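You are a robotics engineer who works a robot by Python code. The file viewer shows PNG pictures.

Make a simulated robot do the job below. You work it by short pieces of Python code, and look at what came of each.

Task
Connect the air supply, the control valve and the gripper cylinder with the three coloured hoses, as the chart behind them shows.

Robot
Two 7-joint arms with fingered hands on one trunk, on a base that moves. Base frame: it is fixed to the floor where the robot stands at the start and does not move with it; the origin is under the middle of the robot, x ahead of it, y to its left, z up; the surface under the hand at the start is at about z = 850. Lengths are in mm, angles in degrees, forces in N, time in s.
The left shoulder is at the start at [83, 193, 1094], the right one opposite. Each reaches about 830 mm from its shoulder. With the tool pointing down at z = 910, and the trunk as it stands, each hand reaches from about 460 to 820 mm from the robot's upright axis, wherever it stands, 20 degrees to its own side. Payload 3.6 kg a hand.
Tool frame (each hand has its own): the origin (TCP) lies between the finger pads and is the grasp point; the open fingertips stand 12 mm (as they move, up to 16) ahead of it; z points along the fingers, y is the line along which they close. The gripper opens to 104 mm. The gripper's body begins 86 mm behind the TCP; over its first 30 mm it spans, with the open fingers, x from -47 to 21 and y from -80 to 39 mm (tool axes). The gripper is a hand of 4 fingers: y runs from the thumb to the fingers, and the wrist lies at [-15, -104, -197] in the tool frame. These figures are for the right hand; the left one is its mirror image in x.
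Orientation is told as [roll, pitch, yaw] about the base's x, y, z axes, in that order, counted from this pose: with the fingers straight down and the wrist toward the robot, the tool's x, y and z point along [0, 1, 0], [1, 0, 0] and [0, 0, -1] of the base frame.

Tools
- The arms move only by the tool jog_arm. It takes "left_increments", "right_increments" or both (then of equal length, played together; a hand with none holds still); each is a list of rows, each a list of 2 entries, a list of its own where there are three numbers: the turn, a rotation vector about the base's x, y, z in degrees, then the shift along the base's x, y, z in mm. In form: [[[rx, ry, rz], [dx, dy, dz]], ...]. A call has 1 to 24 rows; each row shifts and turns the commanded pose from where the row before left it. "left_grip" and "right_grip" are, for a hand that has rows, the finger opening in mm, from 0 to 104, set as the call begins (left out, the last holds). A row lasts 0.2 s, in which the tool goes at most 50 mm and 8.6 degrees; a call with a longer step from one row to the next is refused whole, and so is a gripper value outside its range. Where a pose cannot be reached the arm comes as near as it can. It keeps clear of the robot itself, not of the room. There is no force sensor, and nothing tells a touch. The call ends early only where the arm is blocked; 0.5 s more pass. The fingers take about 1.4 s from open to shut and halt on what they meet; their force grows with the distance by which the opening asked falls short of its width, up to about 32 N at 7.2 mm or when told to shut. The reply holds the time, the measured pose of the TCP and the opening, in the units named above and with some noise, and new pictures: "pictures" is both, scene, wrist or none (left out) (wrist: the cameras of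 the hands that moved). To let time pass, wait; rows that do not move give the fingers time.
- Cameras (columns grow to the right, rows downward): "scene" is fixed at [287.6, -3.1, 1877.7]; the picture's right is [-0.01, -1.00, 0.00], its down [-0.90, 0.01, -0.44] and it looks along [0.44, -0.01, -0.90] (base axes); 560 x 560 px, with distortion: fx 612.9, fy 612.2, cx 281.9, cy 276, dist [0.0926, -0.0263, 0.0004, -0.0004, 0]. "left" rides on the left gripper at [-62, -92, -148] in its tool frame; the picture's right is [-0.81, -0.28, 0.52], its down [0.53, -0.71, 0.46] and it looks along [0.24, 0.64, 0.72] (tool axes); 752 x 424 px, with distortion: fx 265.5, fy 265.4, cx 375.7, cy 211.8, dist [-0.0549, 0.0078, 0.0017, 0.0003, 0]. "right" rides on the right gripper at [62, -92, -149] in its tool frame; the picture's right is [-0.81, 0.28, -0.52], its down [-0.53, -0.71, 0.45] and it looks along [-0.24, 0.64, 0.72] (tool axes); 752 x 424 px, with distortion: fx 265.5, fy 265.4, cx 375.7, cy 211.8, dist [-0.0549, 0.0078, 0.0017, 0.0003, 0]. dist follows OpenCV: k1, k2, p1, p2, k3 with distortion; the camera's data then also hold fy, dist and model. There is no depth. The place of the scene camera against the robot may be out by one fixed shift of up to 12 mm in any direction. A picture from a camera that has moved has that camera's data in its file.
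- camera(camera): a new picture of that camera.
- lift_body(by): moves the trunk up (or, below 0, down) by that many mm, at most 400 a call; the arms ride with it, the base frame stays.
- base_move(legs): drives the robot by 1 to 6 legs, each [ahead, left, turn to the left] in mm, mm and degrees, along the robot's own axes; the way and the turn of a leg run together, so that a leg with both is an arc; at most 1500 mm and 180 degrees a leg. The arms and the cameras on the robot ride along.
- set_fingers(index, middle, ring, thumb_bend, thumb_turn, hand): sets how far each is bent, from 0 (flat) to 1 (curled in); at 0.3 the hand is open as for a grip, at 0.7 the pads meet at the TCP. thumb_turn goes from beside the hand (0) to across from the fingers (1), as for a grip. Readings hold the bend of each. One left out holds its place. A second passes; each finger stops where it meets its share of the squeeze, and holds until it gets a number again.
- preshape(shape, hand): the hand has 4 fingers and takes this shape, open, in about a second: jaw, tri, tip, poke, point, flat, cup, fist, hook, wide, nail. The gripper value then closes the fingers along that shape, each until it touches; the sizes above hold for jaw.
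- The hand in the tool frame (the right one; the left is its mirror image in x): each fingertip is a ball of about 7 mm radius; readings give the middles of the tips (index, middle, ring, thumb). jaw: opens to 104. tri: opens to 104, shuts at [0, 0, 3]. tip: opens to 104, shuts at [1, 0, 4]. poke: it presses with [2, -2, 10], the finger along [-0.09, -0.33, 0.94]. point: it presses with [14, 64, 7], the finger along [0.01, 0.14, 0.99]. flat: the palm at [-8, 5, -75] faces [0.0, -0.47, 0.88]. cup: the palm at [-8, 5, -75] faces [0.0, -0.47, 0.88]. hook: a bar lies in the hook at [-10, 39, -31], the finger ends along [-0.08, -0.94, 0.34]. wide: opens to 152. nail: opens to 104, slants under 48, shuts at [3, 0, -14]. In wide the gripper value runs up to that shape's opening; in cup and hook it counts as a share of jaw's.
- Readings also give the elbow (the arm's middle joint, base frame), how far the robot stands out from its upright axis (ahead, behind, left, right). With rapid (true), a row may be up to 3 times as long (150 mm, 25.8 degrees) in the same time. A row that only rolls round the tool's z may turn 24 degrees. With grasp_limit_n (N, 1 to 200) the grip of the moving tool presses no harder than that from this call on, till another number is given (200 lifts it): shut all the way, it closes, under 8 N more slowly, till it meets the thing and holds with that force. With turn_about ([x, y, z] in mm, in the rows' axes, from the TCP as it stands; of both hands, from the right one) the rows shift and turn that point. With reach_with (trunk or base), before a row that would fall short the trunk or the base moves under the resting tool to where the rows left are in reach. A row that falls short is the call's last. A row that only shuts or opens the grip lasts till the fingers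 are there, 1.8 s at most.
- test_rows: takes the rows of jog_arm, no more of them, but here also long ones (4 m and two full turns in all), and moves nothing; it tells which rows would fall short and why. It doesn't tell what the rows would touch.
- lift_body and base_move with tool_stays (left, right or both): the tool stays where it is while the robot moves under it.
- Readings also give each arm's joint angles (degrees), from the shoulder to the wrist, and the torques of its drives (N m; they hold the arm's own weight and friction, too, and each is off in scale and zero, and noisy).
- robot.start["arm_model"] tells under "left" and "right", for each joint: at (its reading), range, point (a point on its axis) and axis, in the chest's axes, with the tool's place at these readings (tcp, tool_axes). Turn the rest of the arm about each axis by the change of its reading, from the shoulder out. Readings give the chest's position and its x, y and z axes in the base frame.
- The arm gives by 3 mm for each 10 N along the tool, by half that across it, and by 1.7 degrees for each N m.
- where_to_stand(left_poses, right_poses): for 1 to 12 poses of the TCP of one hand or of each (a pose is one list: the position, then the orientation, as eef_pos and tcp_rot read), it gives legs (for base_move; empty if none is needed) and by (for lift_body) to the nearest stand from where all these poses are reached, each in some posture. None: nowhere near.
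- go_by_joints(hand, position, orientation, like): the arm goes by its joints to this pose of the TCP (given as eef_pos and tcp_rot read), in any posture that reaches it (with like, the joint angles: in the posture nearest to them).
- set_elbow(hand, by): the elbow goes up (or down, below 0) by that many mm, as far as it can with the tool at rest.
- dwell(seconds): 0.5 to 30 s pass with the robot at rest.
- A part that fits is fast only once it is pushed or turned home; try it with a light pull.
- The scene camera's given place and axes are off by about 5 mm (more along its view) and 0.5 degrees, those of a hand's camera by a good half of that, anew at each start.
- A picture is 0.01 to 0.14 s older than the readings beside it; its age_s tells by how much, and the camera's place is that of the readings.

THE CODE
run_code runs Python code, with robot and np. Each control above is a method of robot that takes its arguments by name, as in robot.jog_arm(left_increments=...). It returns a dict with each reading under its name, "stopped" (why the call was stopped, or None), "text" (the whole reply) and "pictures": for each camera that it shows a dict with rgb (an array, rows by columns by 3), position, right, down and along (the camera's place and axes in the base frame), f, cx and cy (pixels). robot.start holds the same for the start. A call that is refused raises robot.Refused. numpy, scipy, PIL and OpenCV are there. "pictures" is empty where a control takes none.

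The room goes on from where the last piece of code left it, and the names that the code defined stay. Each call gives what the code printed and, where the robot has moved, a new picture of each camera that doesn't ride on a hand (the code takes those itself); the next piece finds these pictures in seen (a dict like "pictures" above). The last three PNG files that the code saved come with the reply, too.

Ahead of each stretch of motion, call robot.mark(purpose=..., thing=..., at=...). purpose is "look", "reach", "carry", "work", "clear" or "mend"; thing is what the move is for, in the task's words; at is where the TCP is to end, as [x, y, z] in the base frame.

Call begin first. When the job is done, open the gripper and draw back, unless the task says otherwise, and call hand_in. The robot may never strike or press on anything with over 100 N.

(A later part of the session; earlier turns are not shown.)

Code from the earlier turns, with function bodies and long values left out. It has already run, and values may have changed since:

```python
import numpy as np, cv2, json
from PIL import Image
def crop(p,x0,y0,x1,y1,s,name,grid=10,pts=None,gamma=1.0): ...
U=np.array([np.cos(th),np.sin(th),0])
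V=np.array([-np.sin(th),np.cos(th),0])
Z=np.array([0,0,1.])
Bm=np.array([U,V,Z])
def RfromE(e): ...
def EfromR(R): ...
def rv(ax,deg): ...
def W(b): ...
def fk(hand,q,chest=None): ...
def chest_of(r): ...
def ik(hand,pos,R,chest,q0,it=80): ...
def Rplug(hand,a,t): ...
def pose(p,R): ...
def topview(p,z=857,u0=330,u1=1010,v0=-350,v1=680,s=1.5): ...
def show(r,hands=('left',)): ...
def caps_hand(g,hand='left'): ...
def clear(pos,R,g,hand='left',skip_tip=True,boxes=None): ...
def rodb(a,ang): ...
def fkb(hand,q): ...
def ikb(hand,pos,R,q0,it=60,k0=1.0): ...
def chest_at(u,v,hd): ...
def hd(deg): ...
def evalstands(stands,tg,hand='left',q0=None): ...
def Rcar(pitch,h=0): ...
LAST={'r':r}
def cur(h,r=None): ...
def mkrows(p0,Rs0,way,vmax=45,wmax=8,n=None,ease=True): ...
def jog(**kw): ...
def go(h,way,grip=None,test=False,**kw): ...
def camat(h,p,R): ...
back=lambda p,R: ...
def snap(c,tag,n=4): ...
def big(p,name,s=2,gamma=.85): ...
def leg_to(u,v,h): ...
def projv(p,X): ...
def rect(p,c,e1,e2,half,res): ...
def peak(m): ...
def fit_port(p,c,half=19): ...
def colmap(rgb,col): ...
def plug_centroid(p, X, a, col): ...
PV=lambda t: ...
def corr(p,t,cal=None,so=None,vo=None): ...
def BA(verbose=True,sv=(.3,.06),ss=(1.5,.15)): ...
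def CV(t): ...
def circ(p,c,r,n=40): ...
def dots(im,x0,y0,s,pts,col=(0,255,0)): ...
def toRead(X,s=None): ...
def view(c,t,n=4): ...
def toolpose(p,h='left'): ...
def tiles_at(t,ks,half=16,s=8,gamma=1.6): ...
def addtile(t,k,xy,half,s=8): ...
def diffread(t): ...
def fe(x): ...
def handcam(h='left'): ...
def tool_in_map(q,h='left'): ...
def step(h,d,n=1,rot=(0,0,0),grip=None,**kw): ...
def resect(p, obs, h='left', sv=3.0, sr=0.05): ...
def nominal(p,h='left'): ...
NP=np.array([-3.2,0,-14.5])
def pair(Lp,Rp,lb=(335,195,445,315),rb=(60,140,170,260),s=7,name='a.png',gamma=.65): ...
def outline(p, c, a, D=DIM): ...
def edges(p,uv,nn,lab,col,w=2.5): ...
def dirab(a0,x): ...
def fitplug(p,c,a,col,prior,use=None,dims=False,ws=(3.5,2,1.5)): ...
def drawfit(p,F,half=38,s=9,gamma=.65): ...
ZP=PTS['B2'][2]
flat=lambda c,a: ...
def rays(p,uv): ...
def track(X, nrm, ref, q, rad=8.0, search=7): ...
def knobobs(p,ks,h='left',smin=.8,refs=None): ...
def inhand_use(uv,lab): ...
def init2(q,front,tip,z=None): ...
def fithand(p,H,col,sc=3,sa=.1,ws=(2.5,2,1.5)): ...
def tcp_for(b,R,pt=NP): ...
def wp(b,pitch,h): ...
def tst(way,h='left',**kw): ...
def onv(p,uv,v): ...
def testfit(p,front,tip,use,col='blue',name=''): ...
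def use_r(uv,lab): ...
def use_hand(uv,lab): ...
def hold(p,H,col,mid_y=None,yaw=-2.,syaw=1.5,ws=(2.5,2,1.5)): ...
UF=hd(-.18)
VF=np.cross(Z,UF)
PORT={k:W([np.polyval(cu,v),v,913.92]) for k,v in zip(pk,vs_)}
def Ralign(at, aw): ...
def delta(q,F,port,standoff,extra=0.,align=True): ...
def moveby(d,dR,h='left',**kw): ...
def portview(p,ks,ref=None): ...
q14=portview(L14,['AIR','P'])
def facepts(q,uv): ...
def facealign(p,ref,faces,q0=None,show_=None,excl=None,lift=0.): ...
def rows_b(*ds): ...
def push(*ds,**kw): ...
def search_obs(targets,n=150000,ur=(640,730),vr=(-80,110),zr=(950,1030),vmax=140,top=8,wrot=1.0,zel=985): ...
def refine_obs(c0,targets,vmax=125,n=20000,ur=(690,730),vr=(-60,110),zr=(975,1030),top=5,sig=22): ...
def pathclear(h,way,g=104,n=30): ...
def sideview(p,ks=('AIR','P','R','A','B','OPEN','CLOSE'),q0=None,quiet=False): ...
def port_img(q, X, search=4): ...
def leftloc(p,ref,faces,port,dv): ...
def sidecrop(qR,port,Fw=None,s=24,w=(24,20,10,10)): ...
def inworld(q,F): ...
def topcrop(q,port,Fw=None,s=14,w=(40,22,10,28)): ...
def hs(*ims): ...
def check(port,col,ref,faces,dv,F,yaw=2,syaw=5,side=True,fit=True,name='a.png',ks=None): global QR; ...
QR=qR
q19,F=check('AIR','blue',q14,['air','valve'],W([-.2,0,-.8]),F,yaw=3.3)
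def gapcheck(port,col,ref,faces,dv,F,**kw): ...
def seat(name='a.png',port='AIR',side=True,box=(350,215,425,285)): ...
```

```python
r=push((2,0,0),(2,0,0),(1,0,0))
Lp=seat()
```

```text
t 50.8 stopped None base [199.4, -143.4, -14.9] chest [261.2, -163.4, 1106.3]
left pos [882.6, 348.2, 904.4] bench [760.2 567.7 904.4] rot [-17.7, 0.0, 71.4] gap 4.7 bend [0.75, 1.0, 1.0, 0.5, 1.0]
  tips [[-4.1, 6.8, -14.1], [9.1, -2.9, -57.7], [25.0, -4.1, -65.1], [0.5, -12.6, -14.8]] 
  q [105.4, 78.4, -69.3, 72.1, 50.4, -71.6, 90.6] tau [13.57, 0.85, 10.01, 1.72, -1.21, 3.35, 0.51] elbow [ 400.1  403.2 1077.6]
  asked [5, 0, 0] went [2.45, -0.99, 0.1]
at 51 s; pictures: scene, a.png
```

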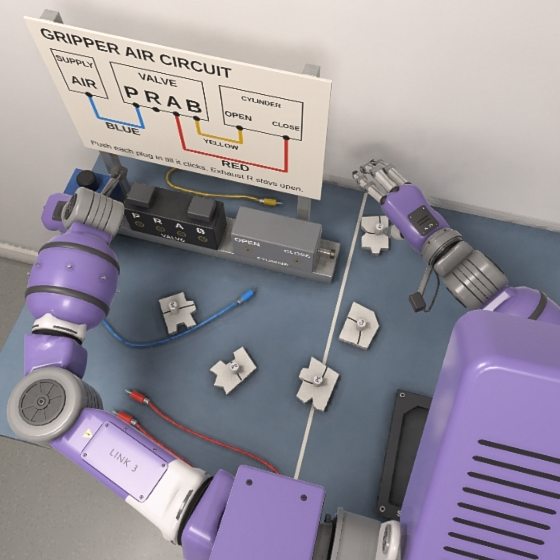

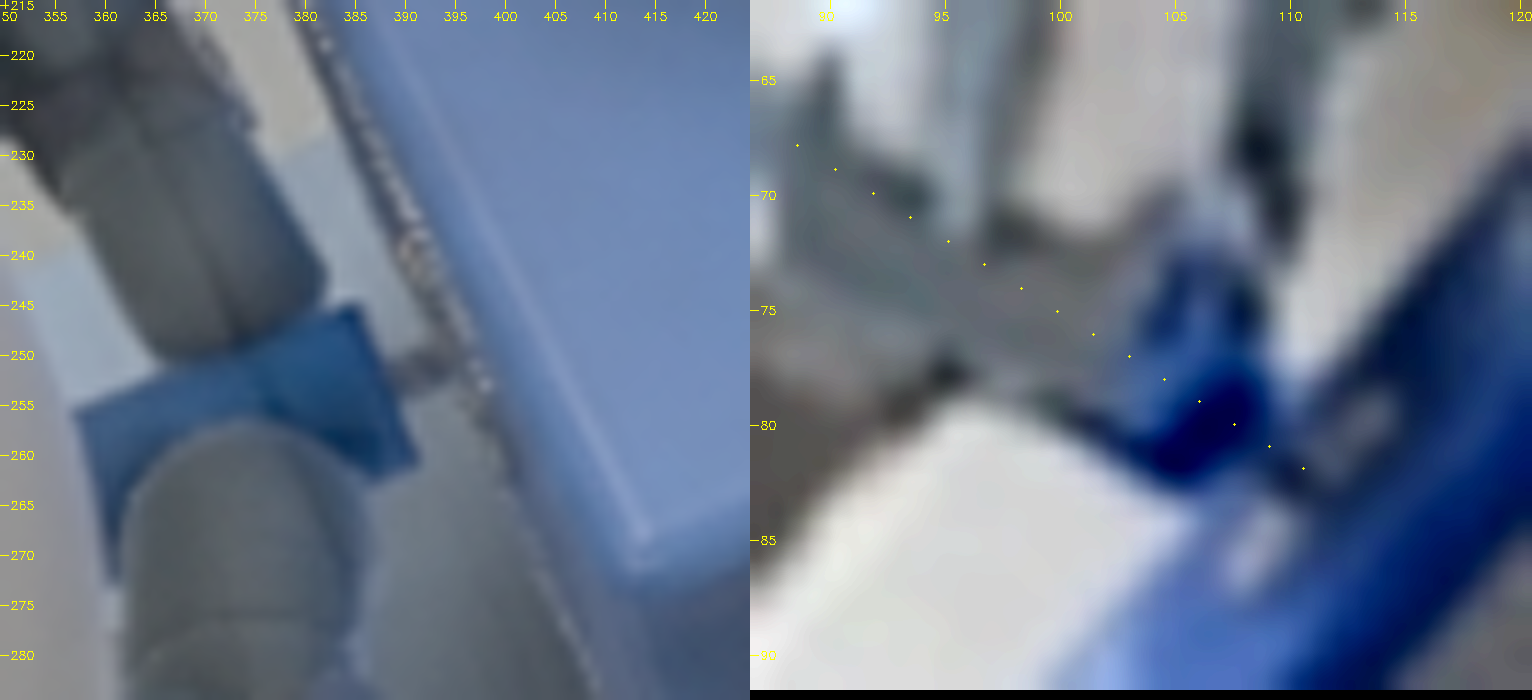

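```python
SIG=np.array([.55,.55,.35,.35,.1,.1,.05])
def force(tau,tau0,r=None,h='left',pt=NP,quiet=False):
    r=r or LAST['r'];p,R,pts,axs=fk(h,r[h+'_joint angles'],chest_of(r));c=p+R@pt
    J=np.cross(axs,c-pts)/1000;A=J/SIG[:,None];F_,*_=np.linalg.lstsq(A,(np.array(tau)-tau0)/SIG,rcond=None)
    if not quiet:print('hand pushes with (u,v,z) N',Bm@F_,'+-',np.sqrt(np.diag(Bm@np.linalg.inv(A.T@A)@Bm.T)),'res',(np.array(tau)-tau0-J@F_)/SIG)
    return Bm@F_
tau0=np.mean([[9.16,5.54,7.9,.63,-.61,.51,.02],[10.26,4.72,8.09,.43,-.71,.62,.02]],0)+[.5,-.3,0,0,0,0,0]
for t in[[10.82,3.42,7.98,1.54,-.56,1.27,.23],[10.86,3.68,8.03,1.01,-.56,1.03,.1],[12.33,.95,9.73,1.4,-1.0,2.77,.52],LAST['r']['left_joint torques']]:force(t,tau0)
```

```text
hand pushes with (u,v,z) N [ 4.2  0.4 -0.7] +- [0.7 0.7 0.9] res [ 0.3  0.6 -1.1  1.3  0.  -0.5  2.4]
hand pushes with (u,v,z) N [ 2.6  0.  -0.4] +- [0.7 0.7 0.9] res [ 0.6  0.1 -0.6  0.1  0.1 -0.1  0.5]
hand pushes with (u,v,z) N [12.5  4.  -0.1] +- [0.7 0.7 0.9] res [-0.1 -0.5 -0.   0.3  0.2 -1.1  3.3]
hand pushes with (u,v,z) N [14.8  4.9  0.8] +- [0.7 0.7 0.9] res [ 0.7  0.2 -1.1  0.8 -0.1 -0.3  1.4]
at 51 s; pictures: none, as the robot has not moved
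```

```python
r=push((0,-.9,-.1),(0,-.9,-.1));force(r['left_joint torques'],tau0)
Lp=seat()
```

```text
t 51.8 stopped None base [199.6, -143.3, -14.9] chest [261.5, -163.7, 1106.5]
left pos [886.1, 347.0, 904.7] bench [763.9 567.5 904.7] rot [-17.8, 0.0, 71.3] gap 4.6 bend [0.75, 1.0, 1.0, 0.5, 1.0]
  tips [[-4.1, 6.8, -14.1], [8.4, -3.0, -59.1], [25.0, -4.1, -65.1], [-1.6, -12.1, -15.4]] 
  q [108.4, 78.3, -73.2, 71.9, 51.0, -70.9, 91.2] tau [12.69, 0.16, 9.37, 1.56, -0.63, 2.25, 0.32] elbow [ 402.   402.8 1081.8]
  asked [0.0, -1.8, -0.2] went [3.69, -0.24, 0.3]
hand pushes with (u,v,z) N [9.2 0.8 0.4] +- [0.7 0.7 0.9] res [ 1.2 -1.8 -0.4 -0.8 -0.1 -1.   1.4]
at 52 s; pictures: scene, a.png
```

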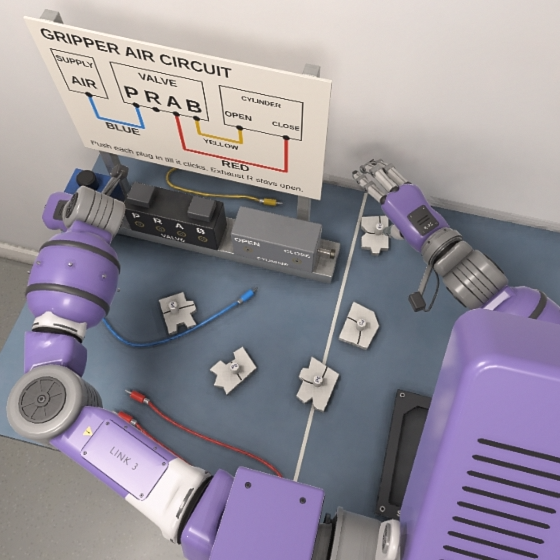

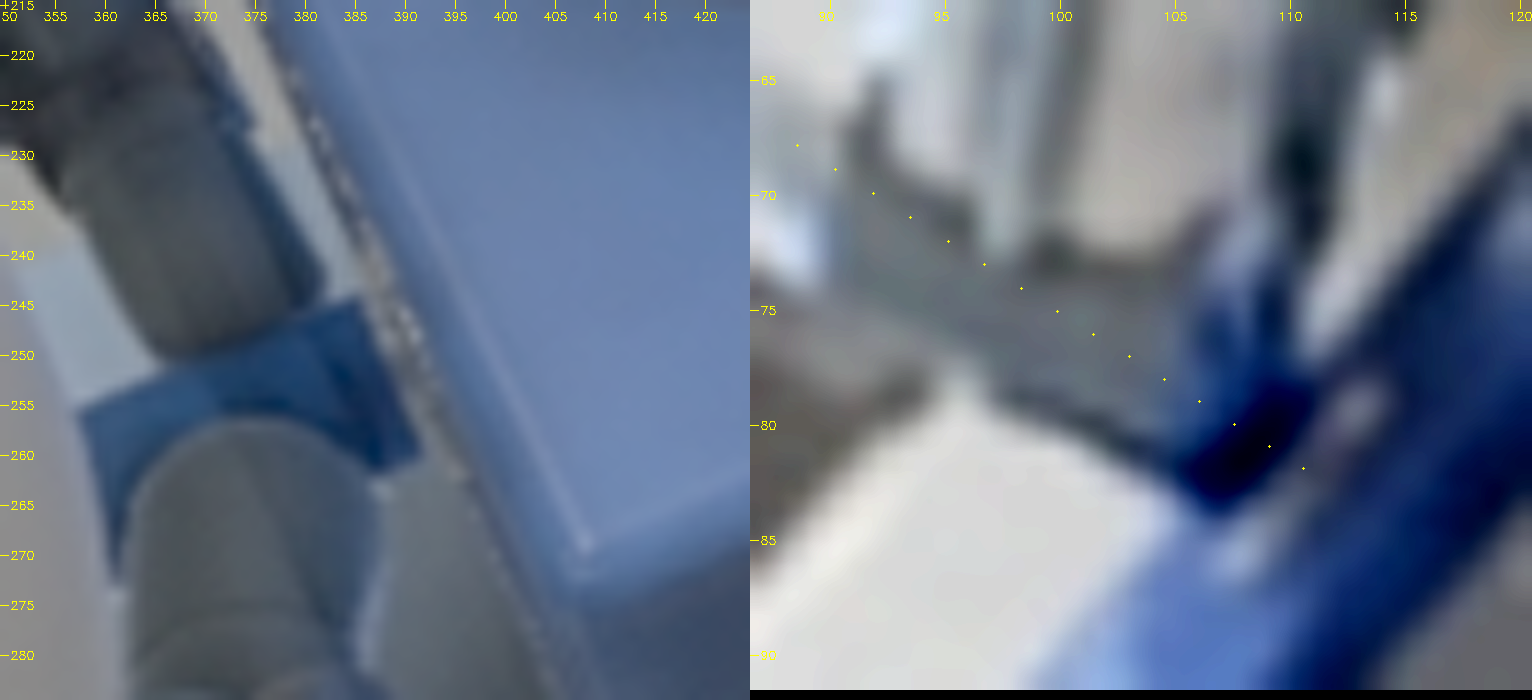

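```python
r=push((1.7,-.45,-.05),(1.7,-.45,-.05));force(r['left_joint torques'],tau0)
Lp2=snap('left','Lx',3);Image.fromarray(hs(crop(Lp,365,232,410,275,16,None,5,gamma=.55),crop(Lp2,365,232,410,275,16,None,5,gamma=.55))).save('a.png')
```

```text
t 52.6 stopped None base [199.5, -143.3, -14.9] chest [261.2, -163.6, 1105.9]
left pos [886.3, 346.5, 905.4] bench [764.2 567.  905.4] rot [-17.7, 0.0, 71.5] gap 4.6 bend [0.75, 1.0, 1.0, 0.5, 1.0]
  tips [[-4.1, 6.8, -14.1], [8.4, -3.0, -59.1], [25.0, -4.1, -65.1], [-1.6, -12.1, -15.4]] 
  q [108.5, 77.8, -73.1, 71.4, 50.8, -71.2, 91.2] tau [12.93, -1.25, 9.92, 3.21, -0.38, 2.87, 0.41] elbow [ 401.7  404.4 1081.8]
  asked [3.4, -0.9, -0.1] went [0.32, -0.43, 0.7]
hand pushes with (u,v,z) N [11.9 -0.8  1.1] +- [0.7 0.7 0.9] res [ 0.3 -0.9 -0.6  0.9 -0.5 -1.   2.2]
at 53 s; pictures: scene, a.png
```

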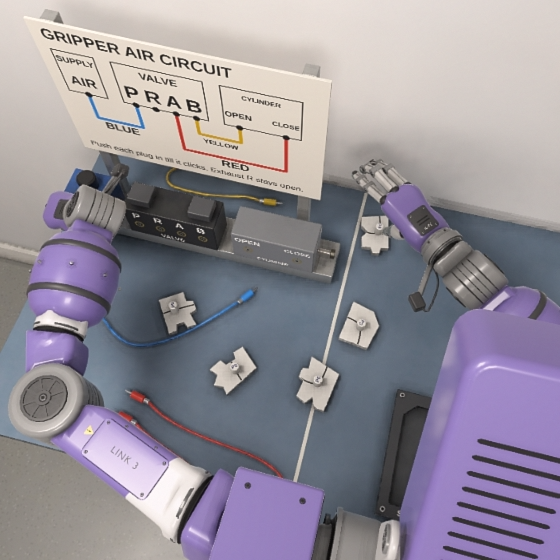

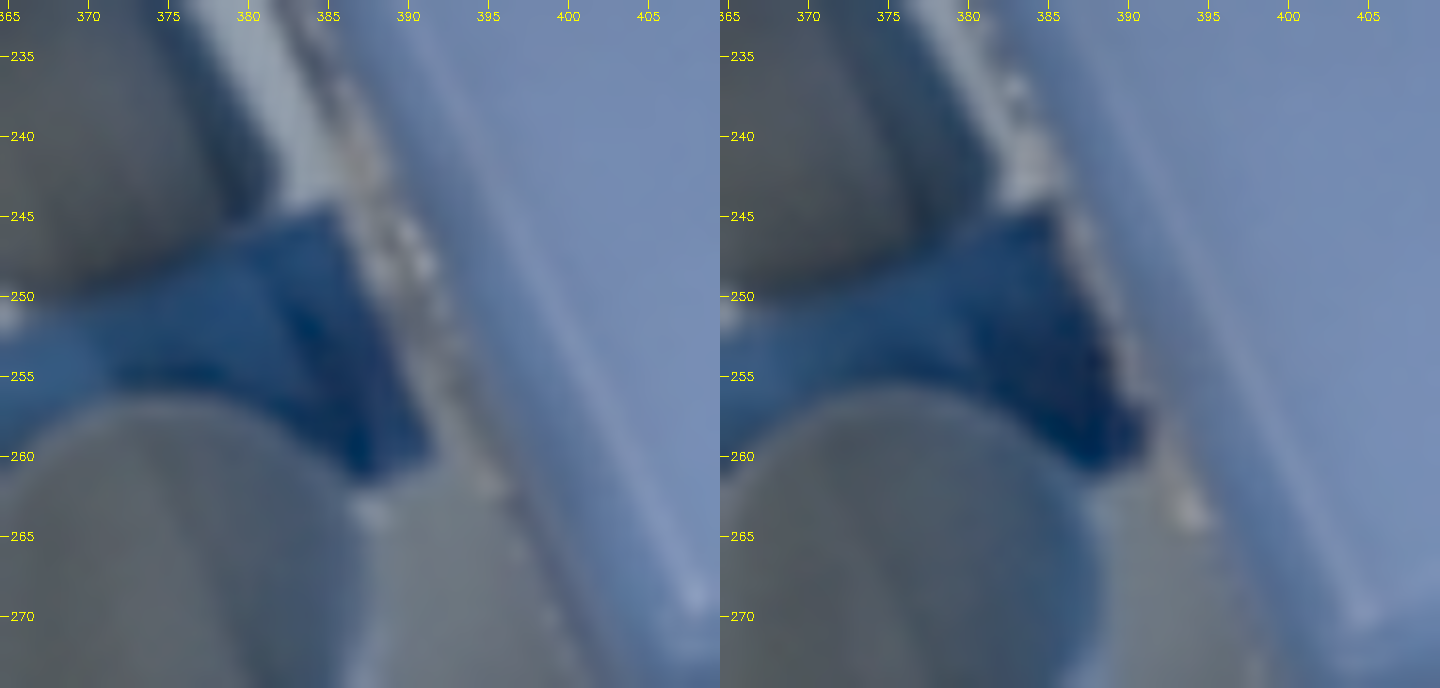

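```python
r=push((1.3,-.3,-.1),(1.3,-.3,-.1));force(r['left_joint torques'],tau0)
Lp3=snap('left','Lx',3);Image.fromarray(hs(crop(Lp2,365,232,410,275,16,None,5,gamma=.55),crop(Lp3,365,232,410,275,16,None,5,gamma=.55))).save('a.png')
```

```text
t 53.2 stopped None base [199.4, -143.4, -14.9] chest [260.9, -162.2, 1106.2]
left pos [886.4, 346.5, 905.2] bench [764.3 567.1 905.2] rot [-17.6, 0.0, 71.6] gap 4.7 bend [0.75, 1.0, 1.0, 0.5, 1.0]
  tips [[-4.1, 6.8, -14.1], [8.4, -3.0, -59.1], [25.0, -4.1, -65.1], [-1.7, -12.5, -15.2]] 
  q [108.4, 77.6, -73.1, 71.1, 50.7, -71.2, 91.2] tau [13.13, -2.91, 9.8, 3.62, -0.28, 3.75, 0.51] elbow [ 404.6  402.9 1079.7]
  asked [2.6, -0.6, -0.2] went [0.1, 0.03, -0.2]
hand pushes with (u,v,z) N [17.3  0.6 -1.1] +- [0.7 0.7 0.9] res [ 0.7 -0.3 -1.   0.9 -0.2 -0.7  2.2]
at 53 s; pictures: scene, a.png
```

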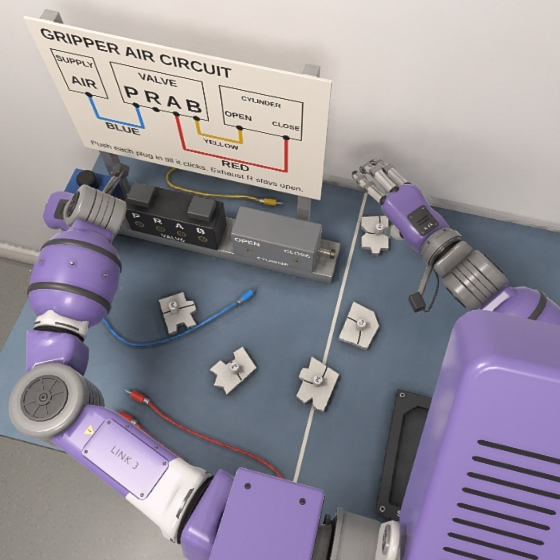

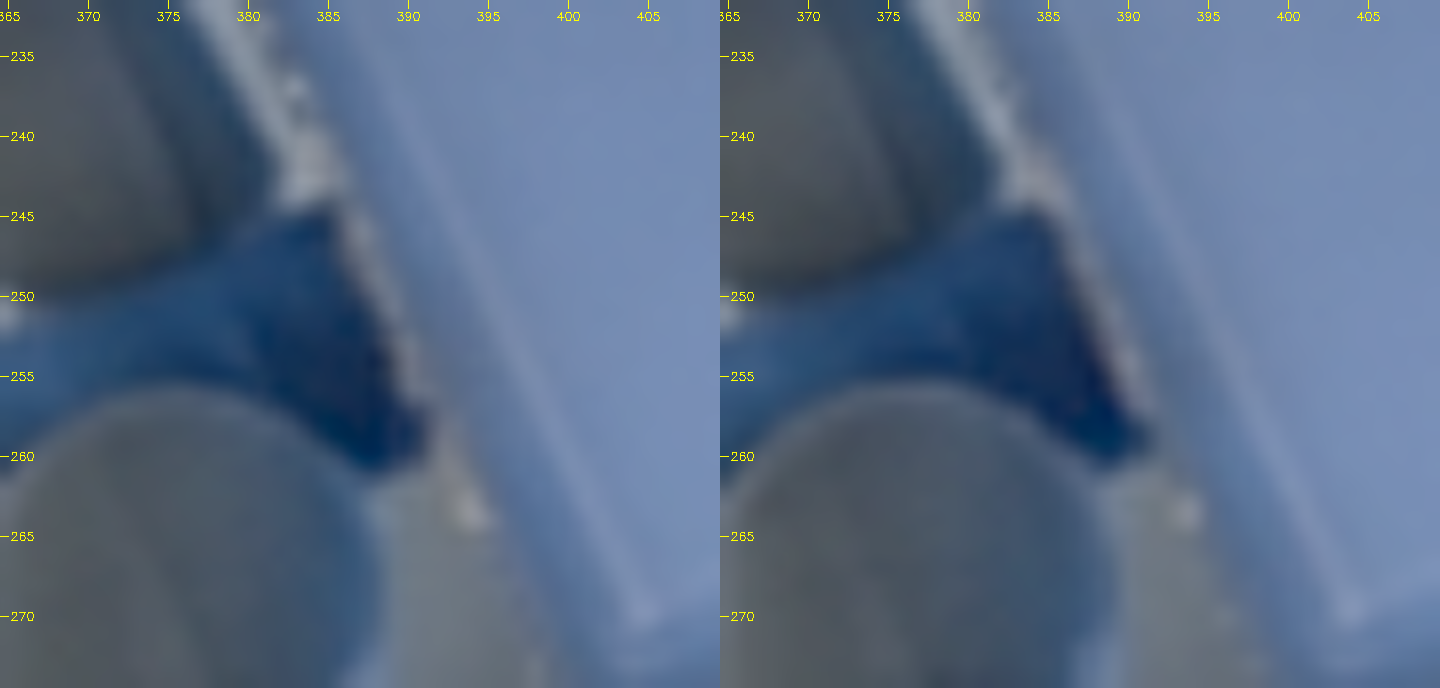

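```python
r=push((-4,1.3,.2),(-4,1.3,.2),(-2,.6,0),(-1.7,.5,0));force(r['left_joint torques'],tau0)
Lp4=snap('left','Lx',3);Image.fromarray(hs(crop(Lp3,365,232,410,275,16,None,5,gamma=.55),crop(Lp4,365,232,410,275,16,None,5,gamma=.55))).save('a.png')
```

```text
t 54.6 stopped None base [199.6, -143.4, -14.9] chest [261.5, -163.5, 1107.1]
left pos [883.4, 347.5, 902.0] bench [761.2 567.2 902. ] rot [-17.7, 0.1, 71.0] gap 3.8 bend [0.75, 1.0, 1.0, 0.5, 1.0]
  tips [[-4.6, 8.0, -12.9], [7.1, -2.5, -58.9], [25.3, -5.1, -65.8], [-5.2, -11.8, -15.0]] 
  q [107.9, 78.8, -72.8, 72.4, 51.3, -70.8, 91.0] tau [11.72, 5.24, 8.57, 0.59, -1.15, 1.02, 0.27] elbow [ 400.7  404.8 1081.8]
  asked [-11.7, 3.7, 0.4] went [-3.16, 0.18, -3.2]
hand pushes with (u,v,z) N [2.3 2.2 1.8] +- [0.7 0.7 0.9] res [ 0.5  0.3 -1.1  1.2 -0.  -0.7  2.7]
at 55 s; pictures: scene, a.png
```

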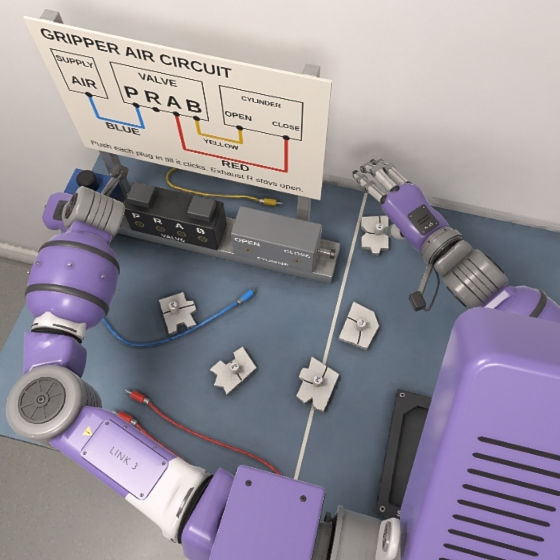

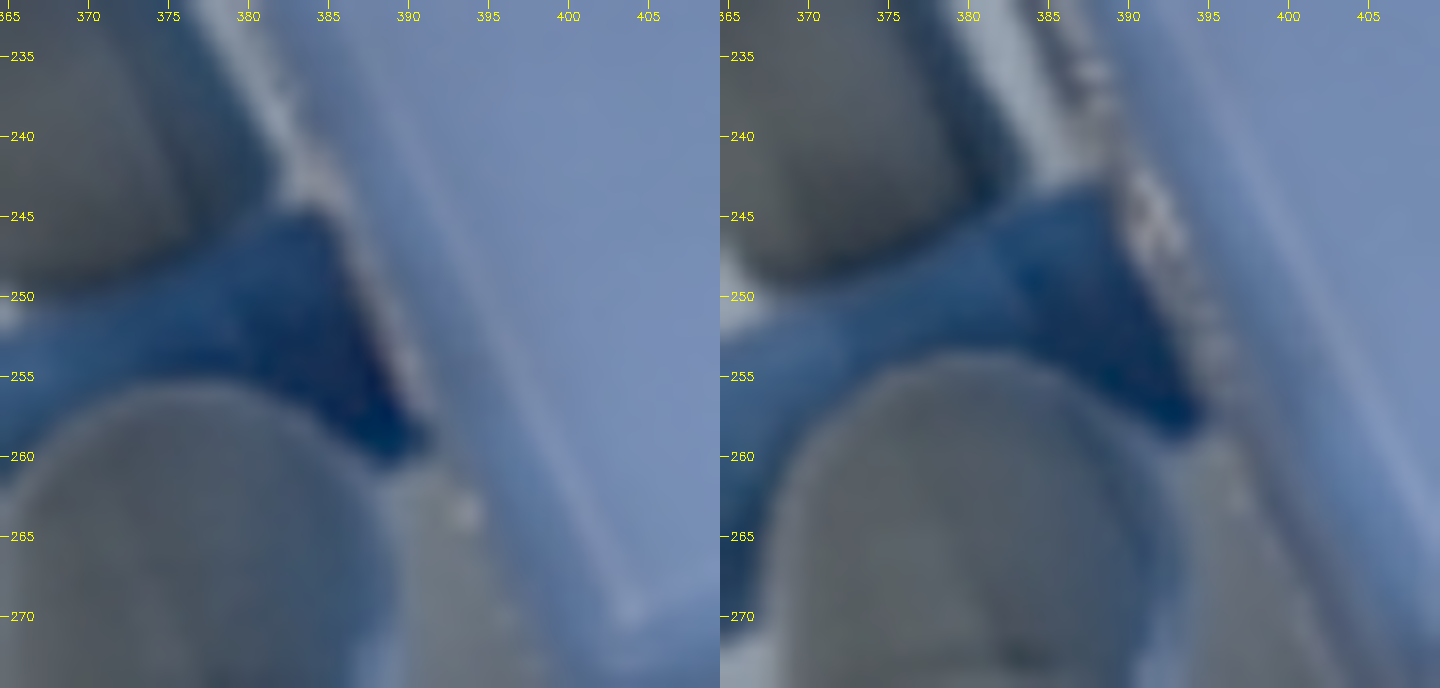

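```python
r=push((-2,.1,-.2),(-2,.1,-.2));force(r['left_joint torques'],tau0)
Lp5=snap('left','Lx',3);Image.fromarray(hs(crop(Lp4,365,232,410,275,16,None,5,gamma=.55),crop(Lp5,365,232,410,275,16,None,5,gamma=.55))).save('a.png')
```

```text
t 55.3 stopped None base [199.6, -143.4, -14.9] chest [261.9, -164.1, 1106.4]
left pos [883.2, 345.7, 903.6] bench [761.5 565.4 903.6] rot [-17.9, 0.1, 70.9] gap 3.8 bend [0.75, 1.0, 1.0, 0.5, 1.0]
  tips [[-4.3, 8.3, -13.0], [7.1, -2.5, -58.9], [25.3, -5.1, -65.8], [-5.0, -11.7, -14.8]] 
  q [107.7, 79.4, -72.7, 73.2, 51.4, -70.6, 91.2] tau [8.85, 8.53, 6.99, -0.91, -0.97, -0.57, 0.0] elbow [ 395.1  405.  1080.5]
  asked [-4.0, 0.2, -0.4] went [0.28, -1.79, 1.6]
hand pushes with (u,v,z) N [-5.4  1.7 -0.5] +- [0.7 0.7 0.9] res [-0.3  1.   0.   0.3  0.6 -0.1  1.8]
at 55 s; pictures: scene, a.png
```

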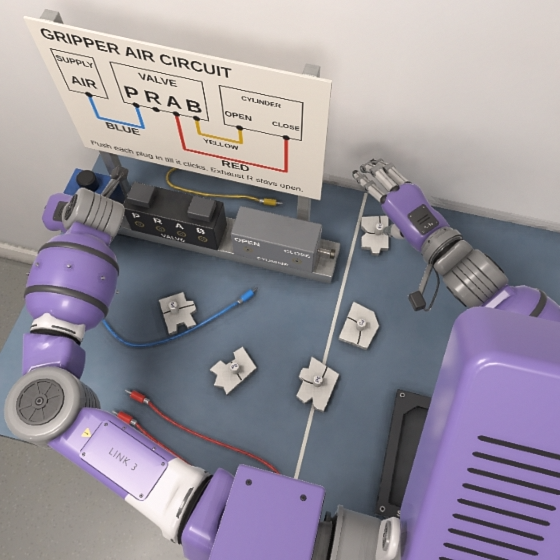

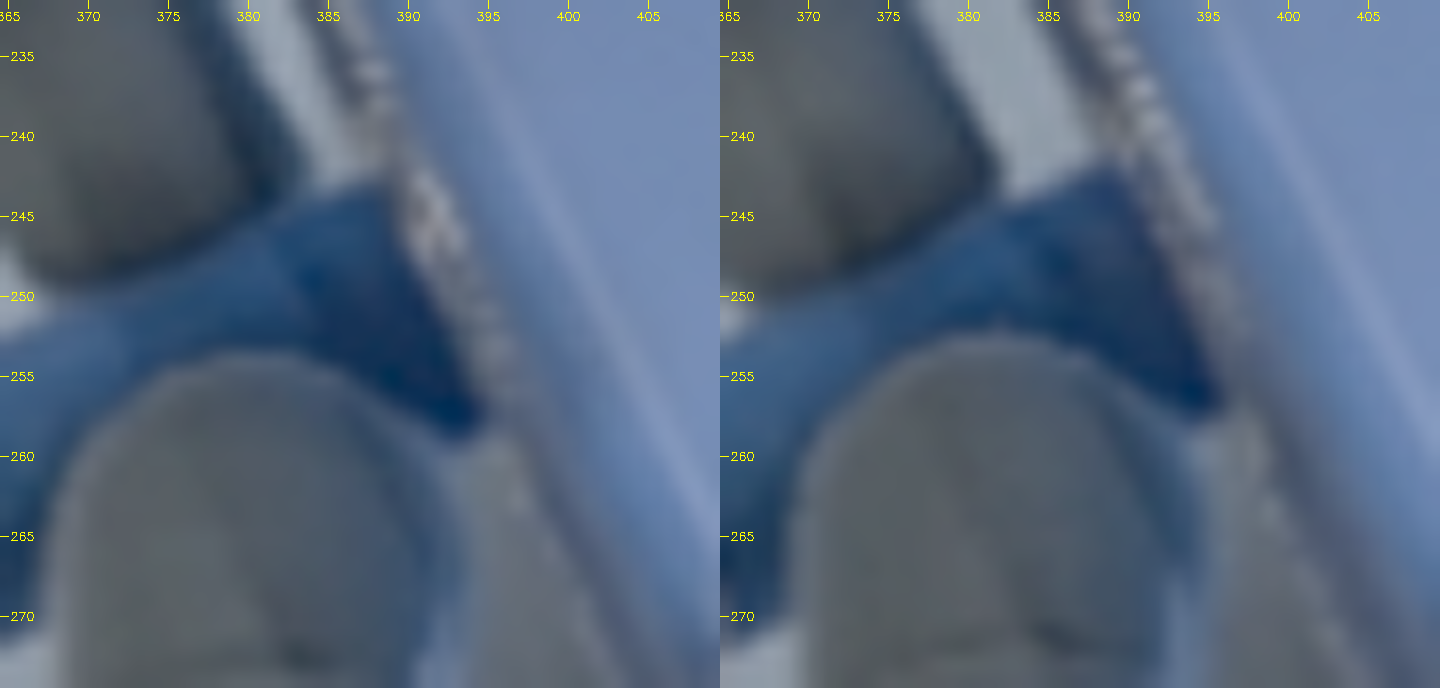

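```python
def scene_q(n=4):
    p=snap('scene','Sx',n);return corr(p,'S')
qs=scene_q();crop(qs,225,275,275,320,16,'b.png',5)
Fs=fitplug(qs,*init2(qs,(251.5,292.6),(257,288.8)),'blue',flat,ws=(1.8,1.5,1.2));hdg=lambda a:np.degrees(np.arctan2(a@V,a@U))
print(Bm@(Fs['c']-12*Fs['a']),hdg(Fs['a']),Fs['rms'],Fs['n']);Image.fromarray(drawfit(qs,Fs,24,14)).save('a.png')
```

```text
[707.2 251.8 857.5] -34.18081348622524 0.18046845851165821 49
at 55 s; pictures: b.png, a.png
```

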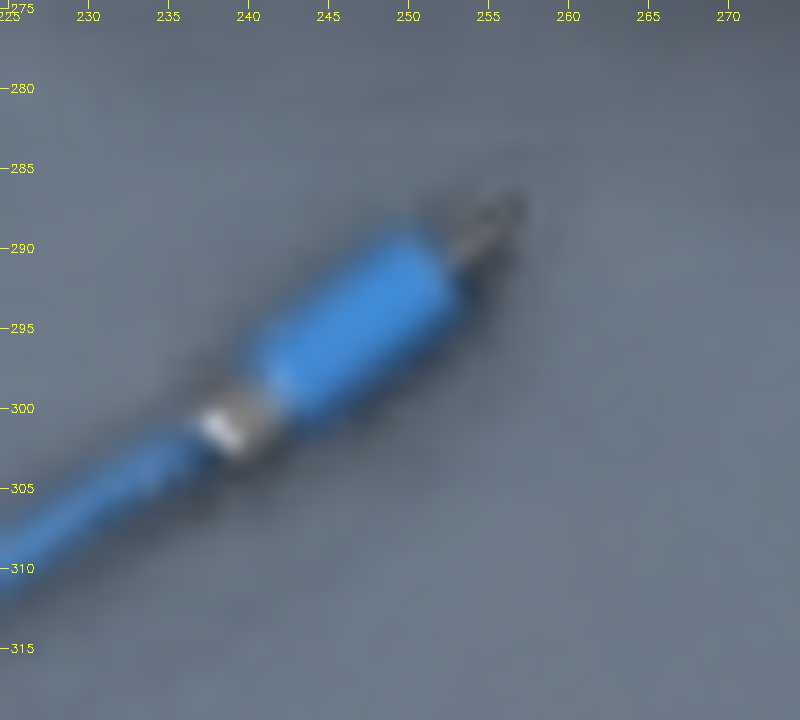

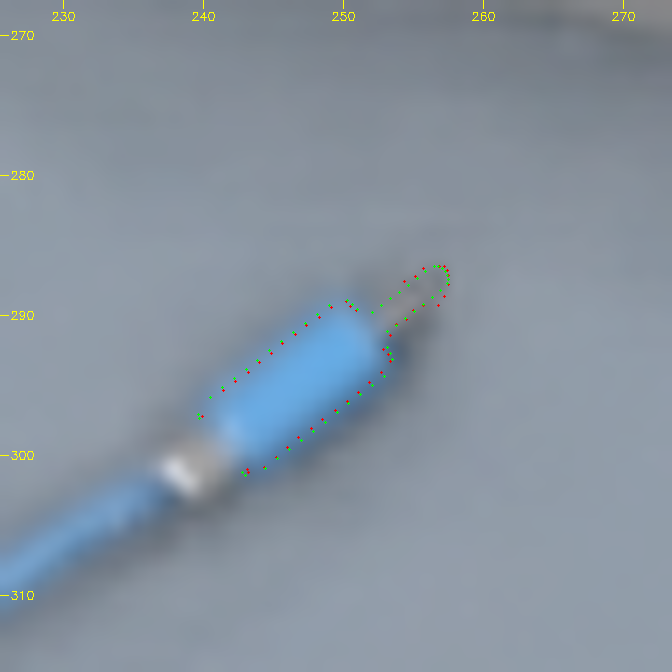

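```python
def caps_hand(g,hand='left',shape=None):
    h=g/2
    if shape is None:shape='nail' if hand=='left' else 'tip'
    if shape=='nail':f=[((-3.3,h+7,-14),(-4,h+23,-22),7.5),((-4,h+23,-22),(-6,h*.7+38,-42),8.5),((-6,h*.7+38,-42),(-8,32,-78),10.5),((-3,-h-7,-15),(0,-h-28,-21),9),((0,-h-28,-21),(0,-h*.4-38,-55),11),((0,-h*.4-38,-55),(-3,-35,-90),18)]
    else:f=[((-1,h+7,4),(-3,h+15,-14),7.5),((-3,h+15,-14),(-5,h*.6+28,-40),9),((-5,h*.6+28,-40),(-8,28,-80),11),((0,-h-7,3),(0,-h-16,-20),8),((0,-h-16,-20),(0,-h*.5-33,-55),11),((0,-h*.5-33,-55),(-3,-35,-90),18)]
    c=f+[((11,32,-78),(10,26,-38),10),((10,26,-38),(9,-4,-44),9),((30,28,-82),(27,22,-44),10),((27,22,-44),(25,-8,-53),9),
       ((-3,18,-88),(-1,-50,-128),20),((28,18,-90),(28,-50,-128),20),((13,20,-90),(15,-50,-128),22),
       ((15,-64,-144),(15,-70,-152),38),((15,-100,-192),(15,-104,-197),56),((-63,-99,-158),(-63,-100,-160),20),((-20,-75,-155),(-60,-100,-165),12)]
    P_=[];Rr=[]
    for a,b,r_ in c:
        for s in np.linspace(0,1,4):P_.append(np.array(a)*(1-s)+np.array(b)*s);Rr.append(r_)
    P_=np.array(P_)
    if hand=='right':P_[:,0]*=-1
    return P_,np.array(Rr)
T=30;mB1=Fs['c']-12*Fs['a'];RB=Rplug('left',Fs['a'],T);hov=(mB1+Z*38-RB@NP,RB)
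p,R=cur('left')
robot.mark(purpose='clear',thing='blue hose plug in the AIR port',at=[float(x) for x in p-UF*20+Z*45])
r=push((1.5,0,0),(1,0,0),(0,0,0),left_grip=24)
p,R=cur('left');way=[(p-UF*4+Z*20,R),(p-UF*30+Z*55-VF*15,R),(W([700,400,965]),Rplug('left',hd(-18),25)),hov]
print(tst(way,vmax=40),pathclear('left',way,24))
robot.mark(purpose='reach',thing='second blue hose plug',at=[float(x) for x in hov[0]-Z*38])
r=go('left',way,vmax=40)
L22=snap('left','L22');big(L22,'a.png')
```

```text
t 56.4 stopped None base [199.5, -143.3, -14.9] chest [262.1, -163.7, 1106.2]
left pos [882.0, 348.5, 904.4] bench [759.6 567.8 904.4] rot [-17.8, 0.1, 71.2] gap 23.8 bend [0.72, 0.98, 0.99, 0.5, 1.0]
  tips [[-2.6, 18.2, -13.4], [7.7, -3.3, -54.0], [24.0, -6.3, -60.8], [-4.1, -23.2, -14.2]] 
  q [107.7, 79.2, -72.6, 72.7, 51.3, -70.7, 91.1] tau [9.99, 4.75, 7.56, 0.45, -0.58, 0.49, 0.06] elbow [ 396.1  405.6 1083.2]
  asked [2.5, 0.0, 0.0] went [-1.89, 2.39, 0.8]
(11, 'every row is in reach') {'wall': 208, 'wrail': 223, 'post': 139, 'chart': 60, 'cyl': 36, 'valve': 31, 'air': 6, 'rail': 43, 'rod': 120, 'piece': 203, 'knob': 256, 'table': 38}
t 59.1 stopped None base [199.5, -143.3, -14.9] chest [261.5, -163.6, 1103.8]
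left pos [753.0, 52.7, 881.9] bench [712.8 248.5 881.9] rot [-30.0, 0.0, 40.7] gap 24.3 bend [0.72, 0.93, 0.95, 0.5, 1.0]
  tips [[-3.5, 19.0, -14.3], [8.5, -4.2, -47.2], [24.4, -6.2, -56.0], [-2.9, -20.1, -15.1]] 
  q [96.1, 88.8, -73.7, 135.6, 36.1, -70.4, 124.5] tau [7.19, 5.96, 7.21, 0.56, -0.73, 0.33, 0.02] elbow [ 346.9  412.9 1084.4]
at 59 s; pictures: scene, a.png
```

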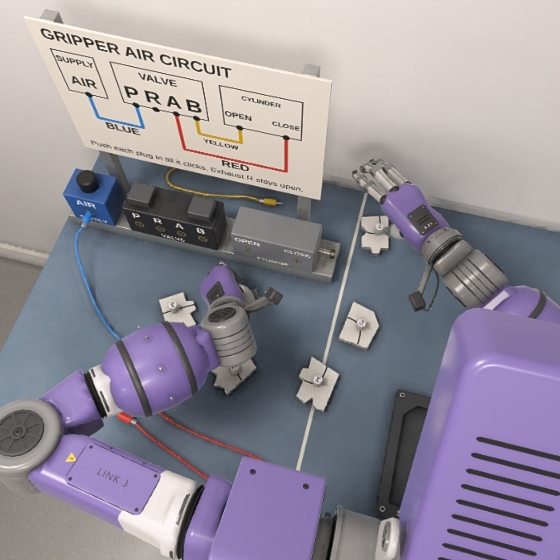

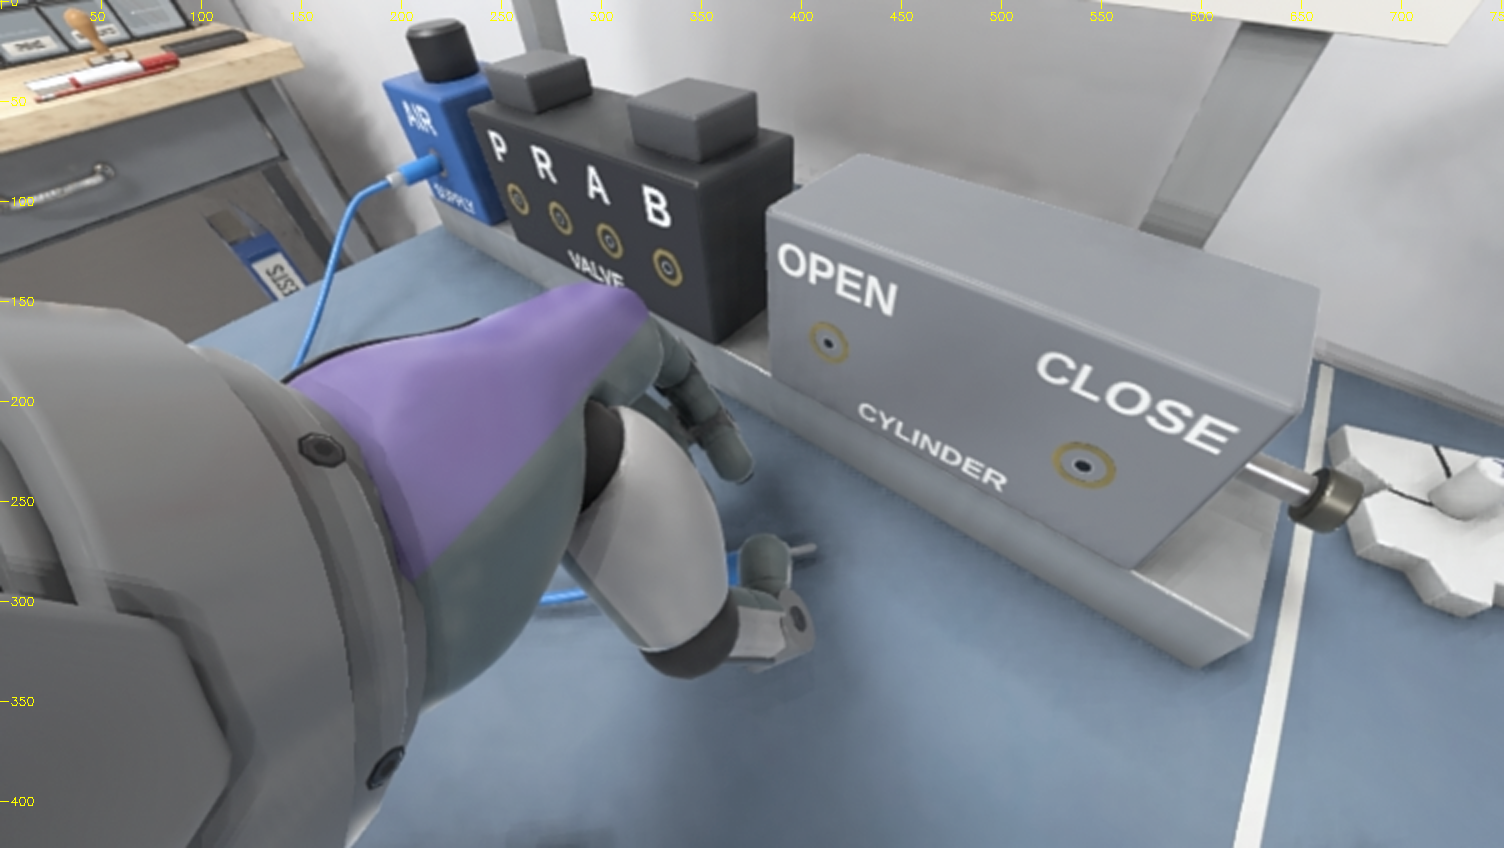

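```python
def portloc(p,ks,q0=None,sv=2.,h='left'):
    q=q0 or nominal(p,h)
    for it,se in enumerate((7,3)):
        o=[]
        for k in ks:
            uv,s=port_img(q,PORT[k],se)
            if s>.6:o.append((PORT[k],uv))
        q=resect(p,o,h,sv=sv)
    print('rings',len(o),'err',np.round(q['err'].ravel(),2).tolist(),'vo',q['vo'][:3],'sd',np.round(q['sd'],2).tolist());return q
q22=portloc(L22,['P','R','A','B','OPEN','CLOSE'])
a,b=tool_in_map(q22);print(Bm@a,Bm@(cur('left')[0]-a))
F=fitplug(q22,Fs['c'],Fs['a'],'blue',lambda c,a_:flat(c,a_)+[(hdg(a_)-hdg(Fs['a']))/1.5],use=lambda uv,lab:(uv[:,0]>397),ws=(3,2,1.5));print(Bm@(F['c']-12*F['a']),hdg(F['a']),F['n'],F['rms'])
Image.fromarray(hs(drawfit(q22,F,36,9),crop(L22,185,62,235,102,14,None,10,gamma=.8))).save('a.png')
```

```text
rings 6 err [0.0, -0.03, 0.01, 0.02, 0.02, 0.01, 0.01, -0.02, -0.02, -0.01, -0.01, 0.02] vo [ 0.9 -0.8 -0.4] sd [0.19, 0.18, 0.2]
[712.  247.7 880.8] [0.7 0.9 1.1]
[706.9 251.7 857.5] -34.91218631621516 16 0.2979112050893032
at 59 s; pictures: a.png
```

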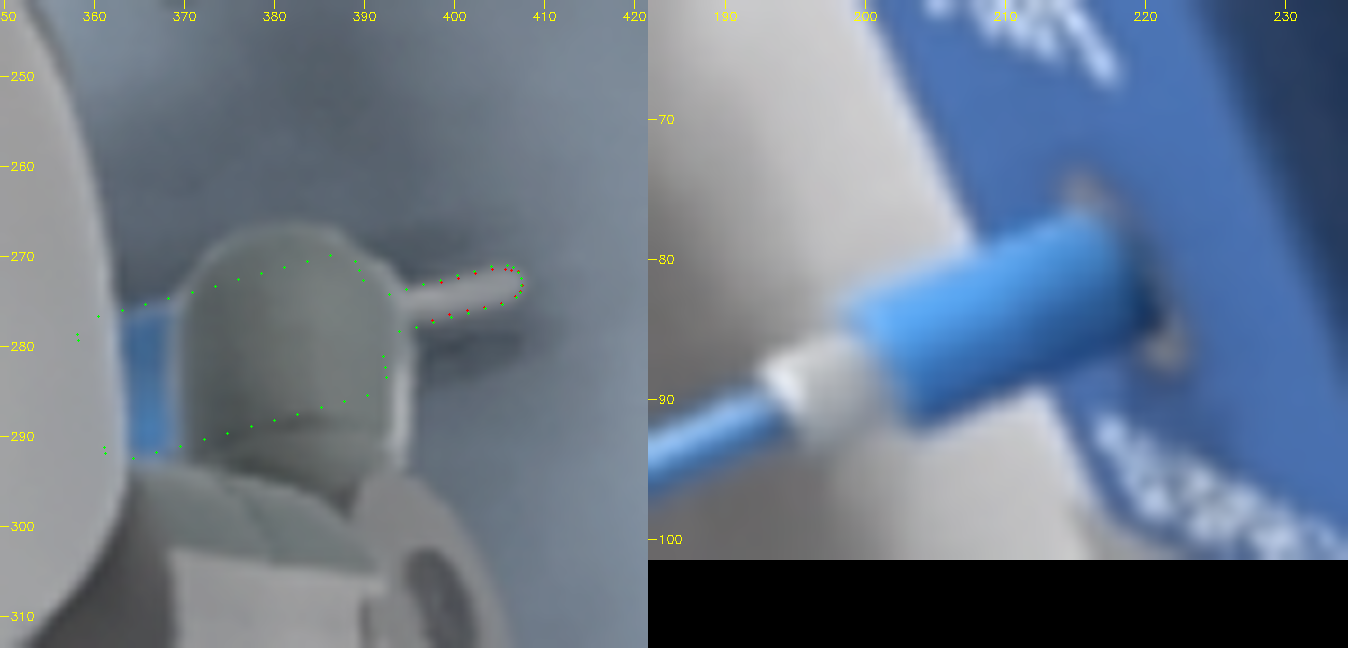

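```python
PG=np.array([-3.5,-1.0,-13.8])
def grasp_delta(q,F,t,back=2.,dz=-.5):
    a,b=tool_in_map(q);Rg=Rplug('left',F['a'],t);tgt=F['c']-(12+back)*F['a']+Z*dz-Rg@PG;return tgt-a,Rg@b.T
d,dR=grasp_delta(q22,F,T);print(Bm@d);p,R=cur('left');tau_free=np.array(LAST['r']['left_joint torques'])
r=go('left',[(p+d+Z*12,dR@R),(p+d,dR@R)],vmax=12,grip=22);force(r['left_joint torques'],tau_free)
L23=snap('left','L23');q23=portloc(L23,['P','R','A','B','OPEN','CLOSE'])
F=fitplug(q23,F['c'],F['a'],'blue',flat,use=inhand_use);a,b=tool_in_map(q23);print('plug mid in tool',b.T@(F['c']-12*F['a']-a),'axis',np.round(b.T@F['a'],3).tolist(),F['rms'],F['n'])
Image.fromarray(drawfit(q23,F,42,9)).save('a.png')
```

```text
[ -3.    3.8 -37.6]
t 60.4 stopped None base [199.5, -143.4, -14.9] chest [261.4, -163.7, 1103.8]
left pos [750.4, 58.0, 844.4] bench [708.9 253.  844.4] rot [-30.0, 0.1, 39.7] gap 22.0 bend [0.72, 0.93, 0.95, 0.5, 1.0]
  tips [[-2.9, 18.0, -13.6], [8.5, -4.2, -47.2], [24.6, -7.4, -55.1], [-2.9, -19.1, -15.2]] 
  q [91.2, 88.8, -77.0, 133.9, 28.7, -65.1, 128.0] tau [5.56, 6.07, 5.77, 1.01, -0.45, 0.24, 0.06] elbow [ 344.4  415.3 1078.8]
hand pushes with (u,v,z) N [-0.8 -0.2 -2.1] +- [1.2 0.4 1.1] res [-1.1  0.5 -1.2  1.  -0.8 -0.1  2.1]
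rings 6 err [0.04, -0.05, -0.02, -0.02, 0.05, 0.01, -0.0, -0.01, -0.05, 0.02, 0.01, 0.02] vo [ 0.5 -0.9 -0.7] sd [0.16, 0.16, 0.16]
plug mid in tool [ -6.   -0.6 -12.1] axis [-0.864, 0.081, 0.496] 0.1612209236878376 28
at 61 s; pictures: scene, a.png
```

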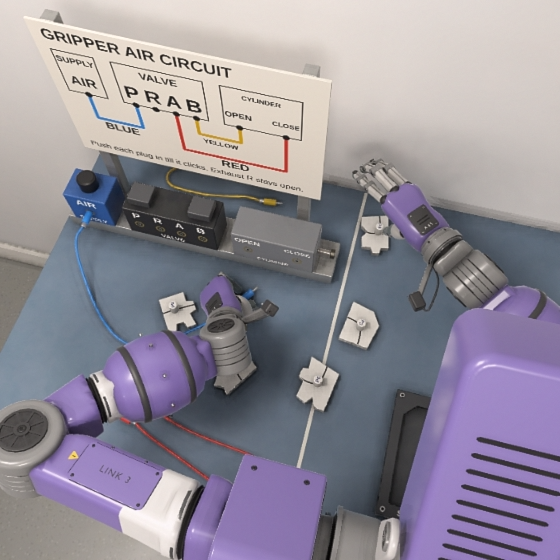

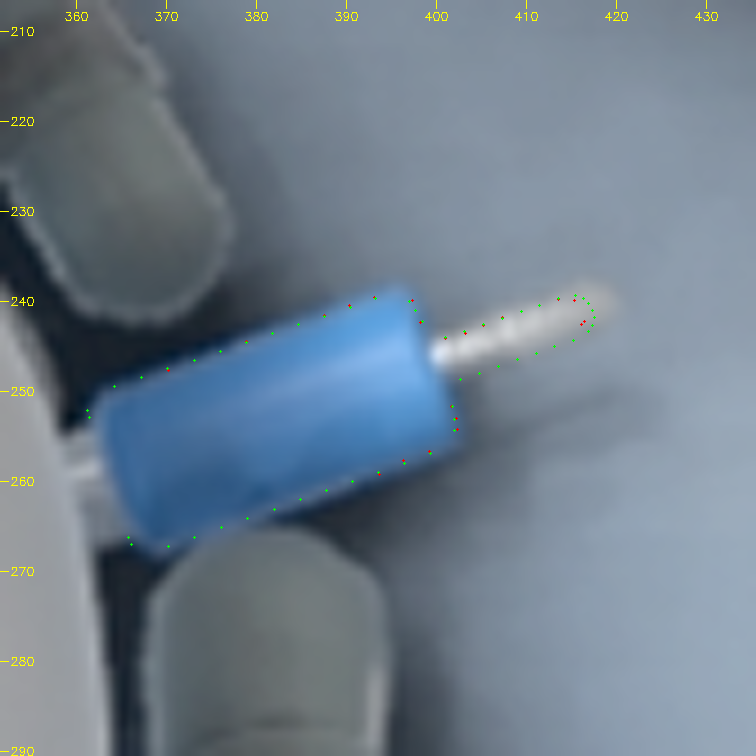

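```python
R23=snap('right','R23',3);print(projv(QR,F['c']))
F3=fitplug(q23,F['c']+F['a']*1.2+Z*1,F['a']+Z*.03,'blue',lambda c,a_:[(c[2]-12*a_[2]-ZP-.5)/1.5],ws=(3,2,1.5),use=lambda uv,lab:uv[:,0]>360);print(Bm@(F3['c']-12*F3['a']),hdg(F3['a']),np.degrees(np.arcsin(F3['a'][2])),F3['rms'],F3['n'])
Image.fromarray(hs(drawfit(q23,F3,42,9),crop(R23,0,40,100,150,7,None,10,gamma=.7))).save('a.png')
```

```text
[-35.3 197.4]
[706.4 250.7 859.1] -35.6602754676643 9.44266214810416 0.0921609473782607 45
at 61 s; pictures: a.png
```

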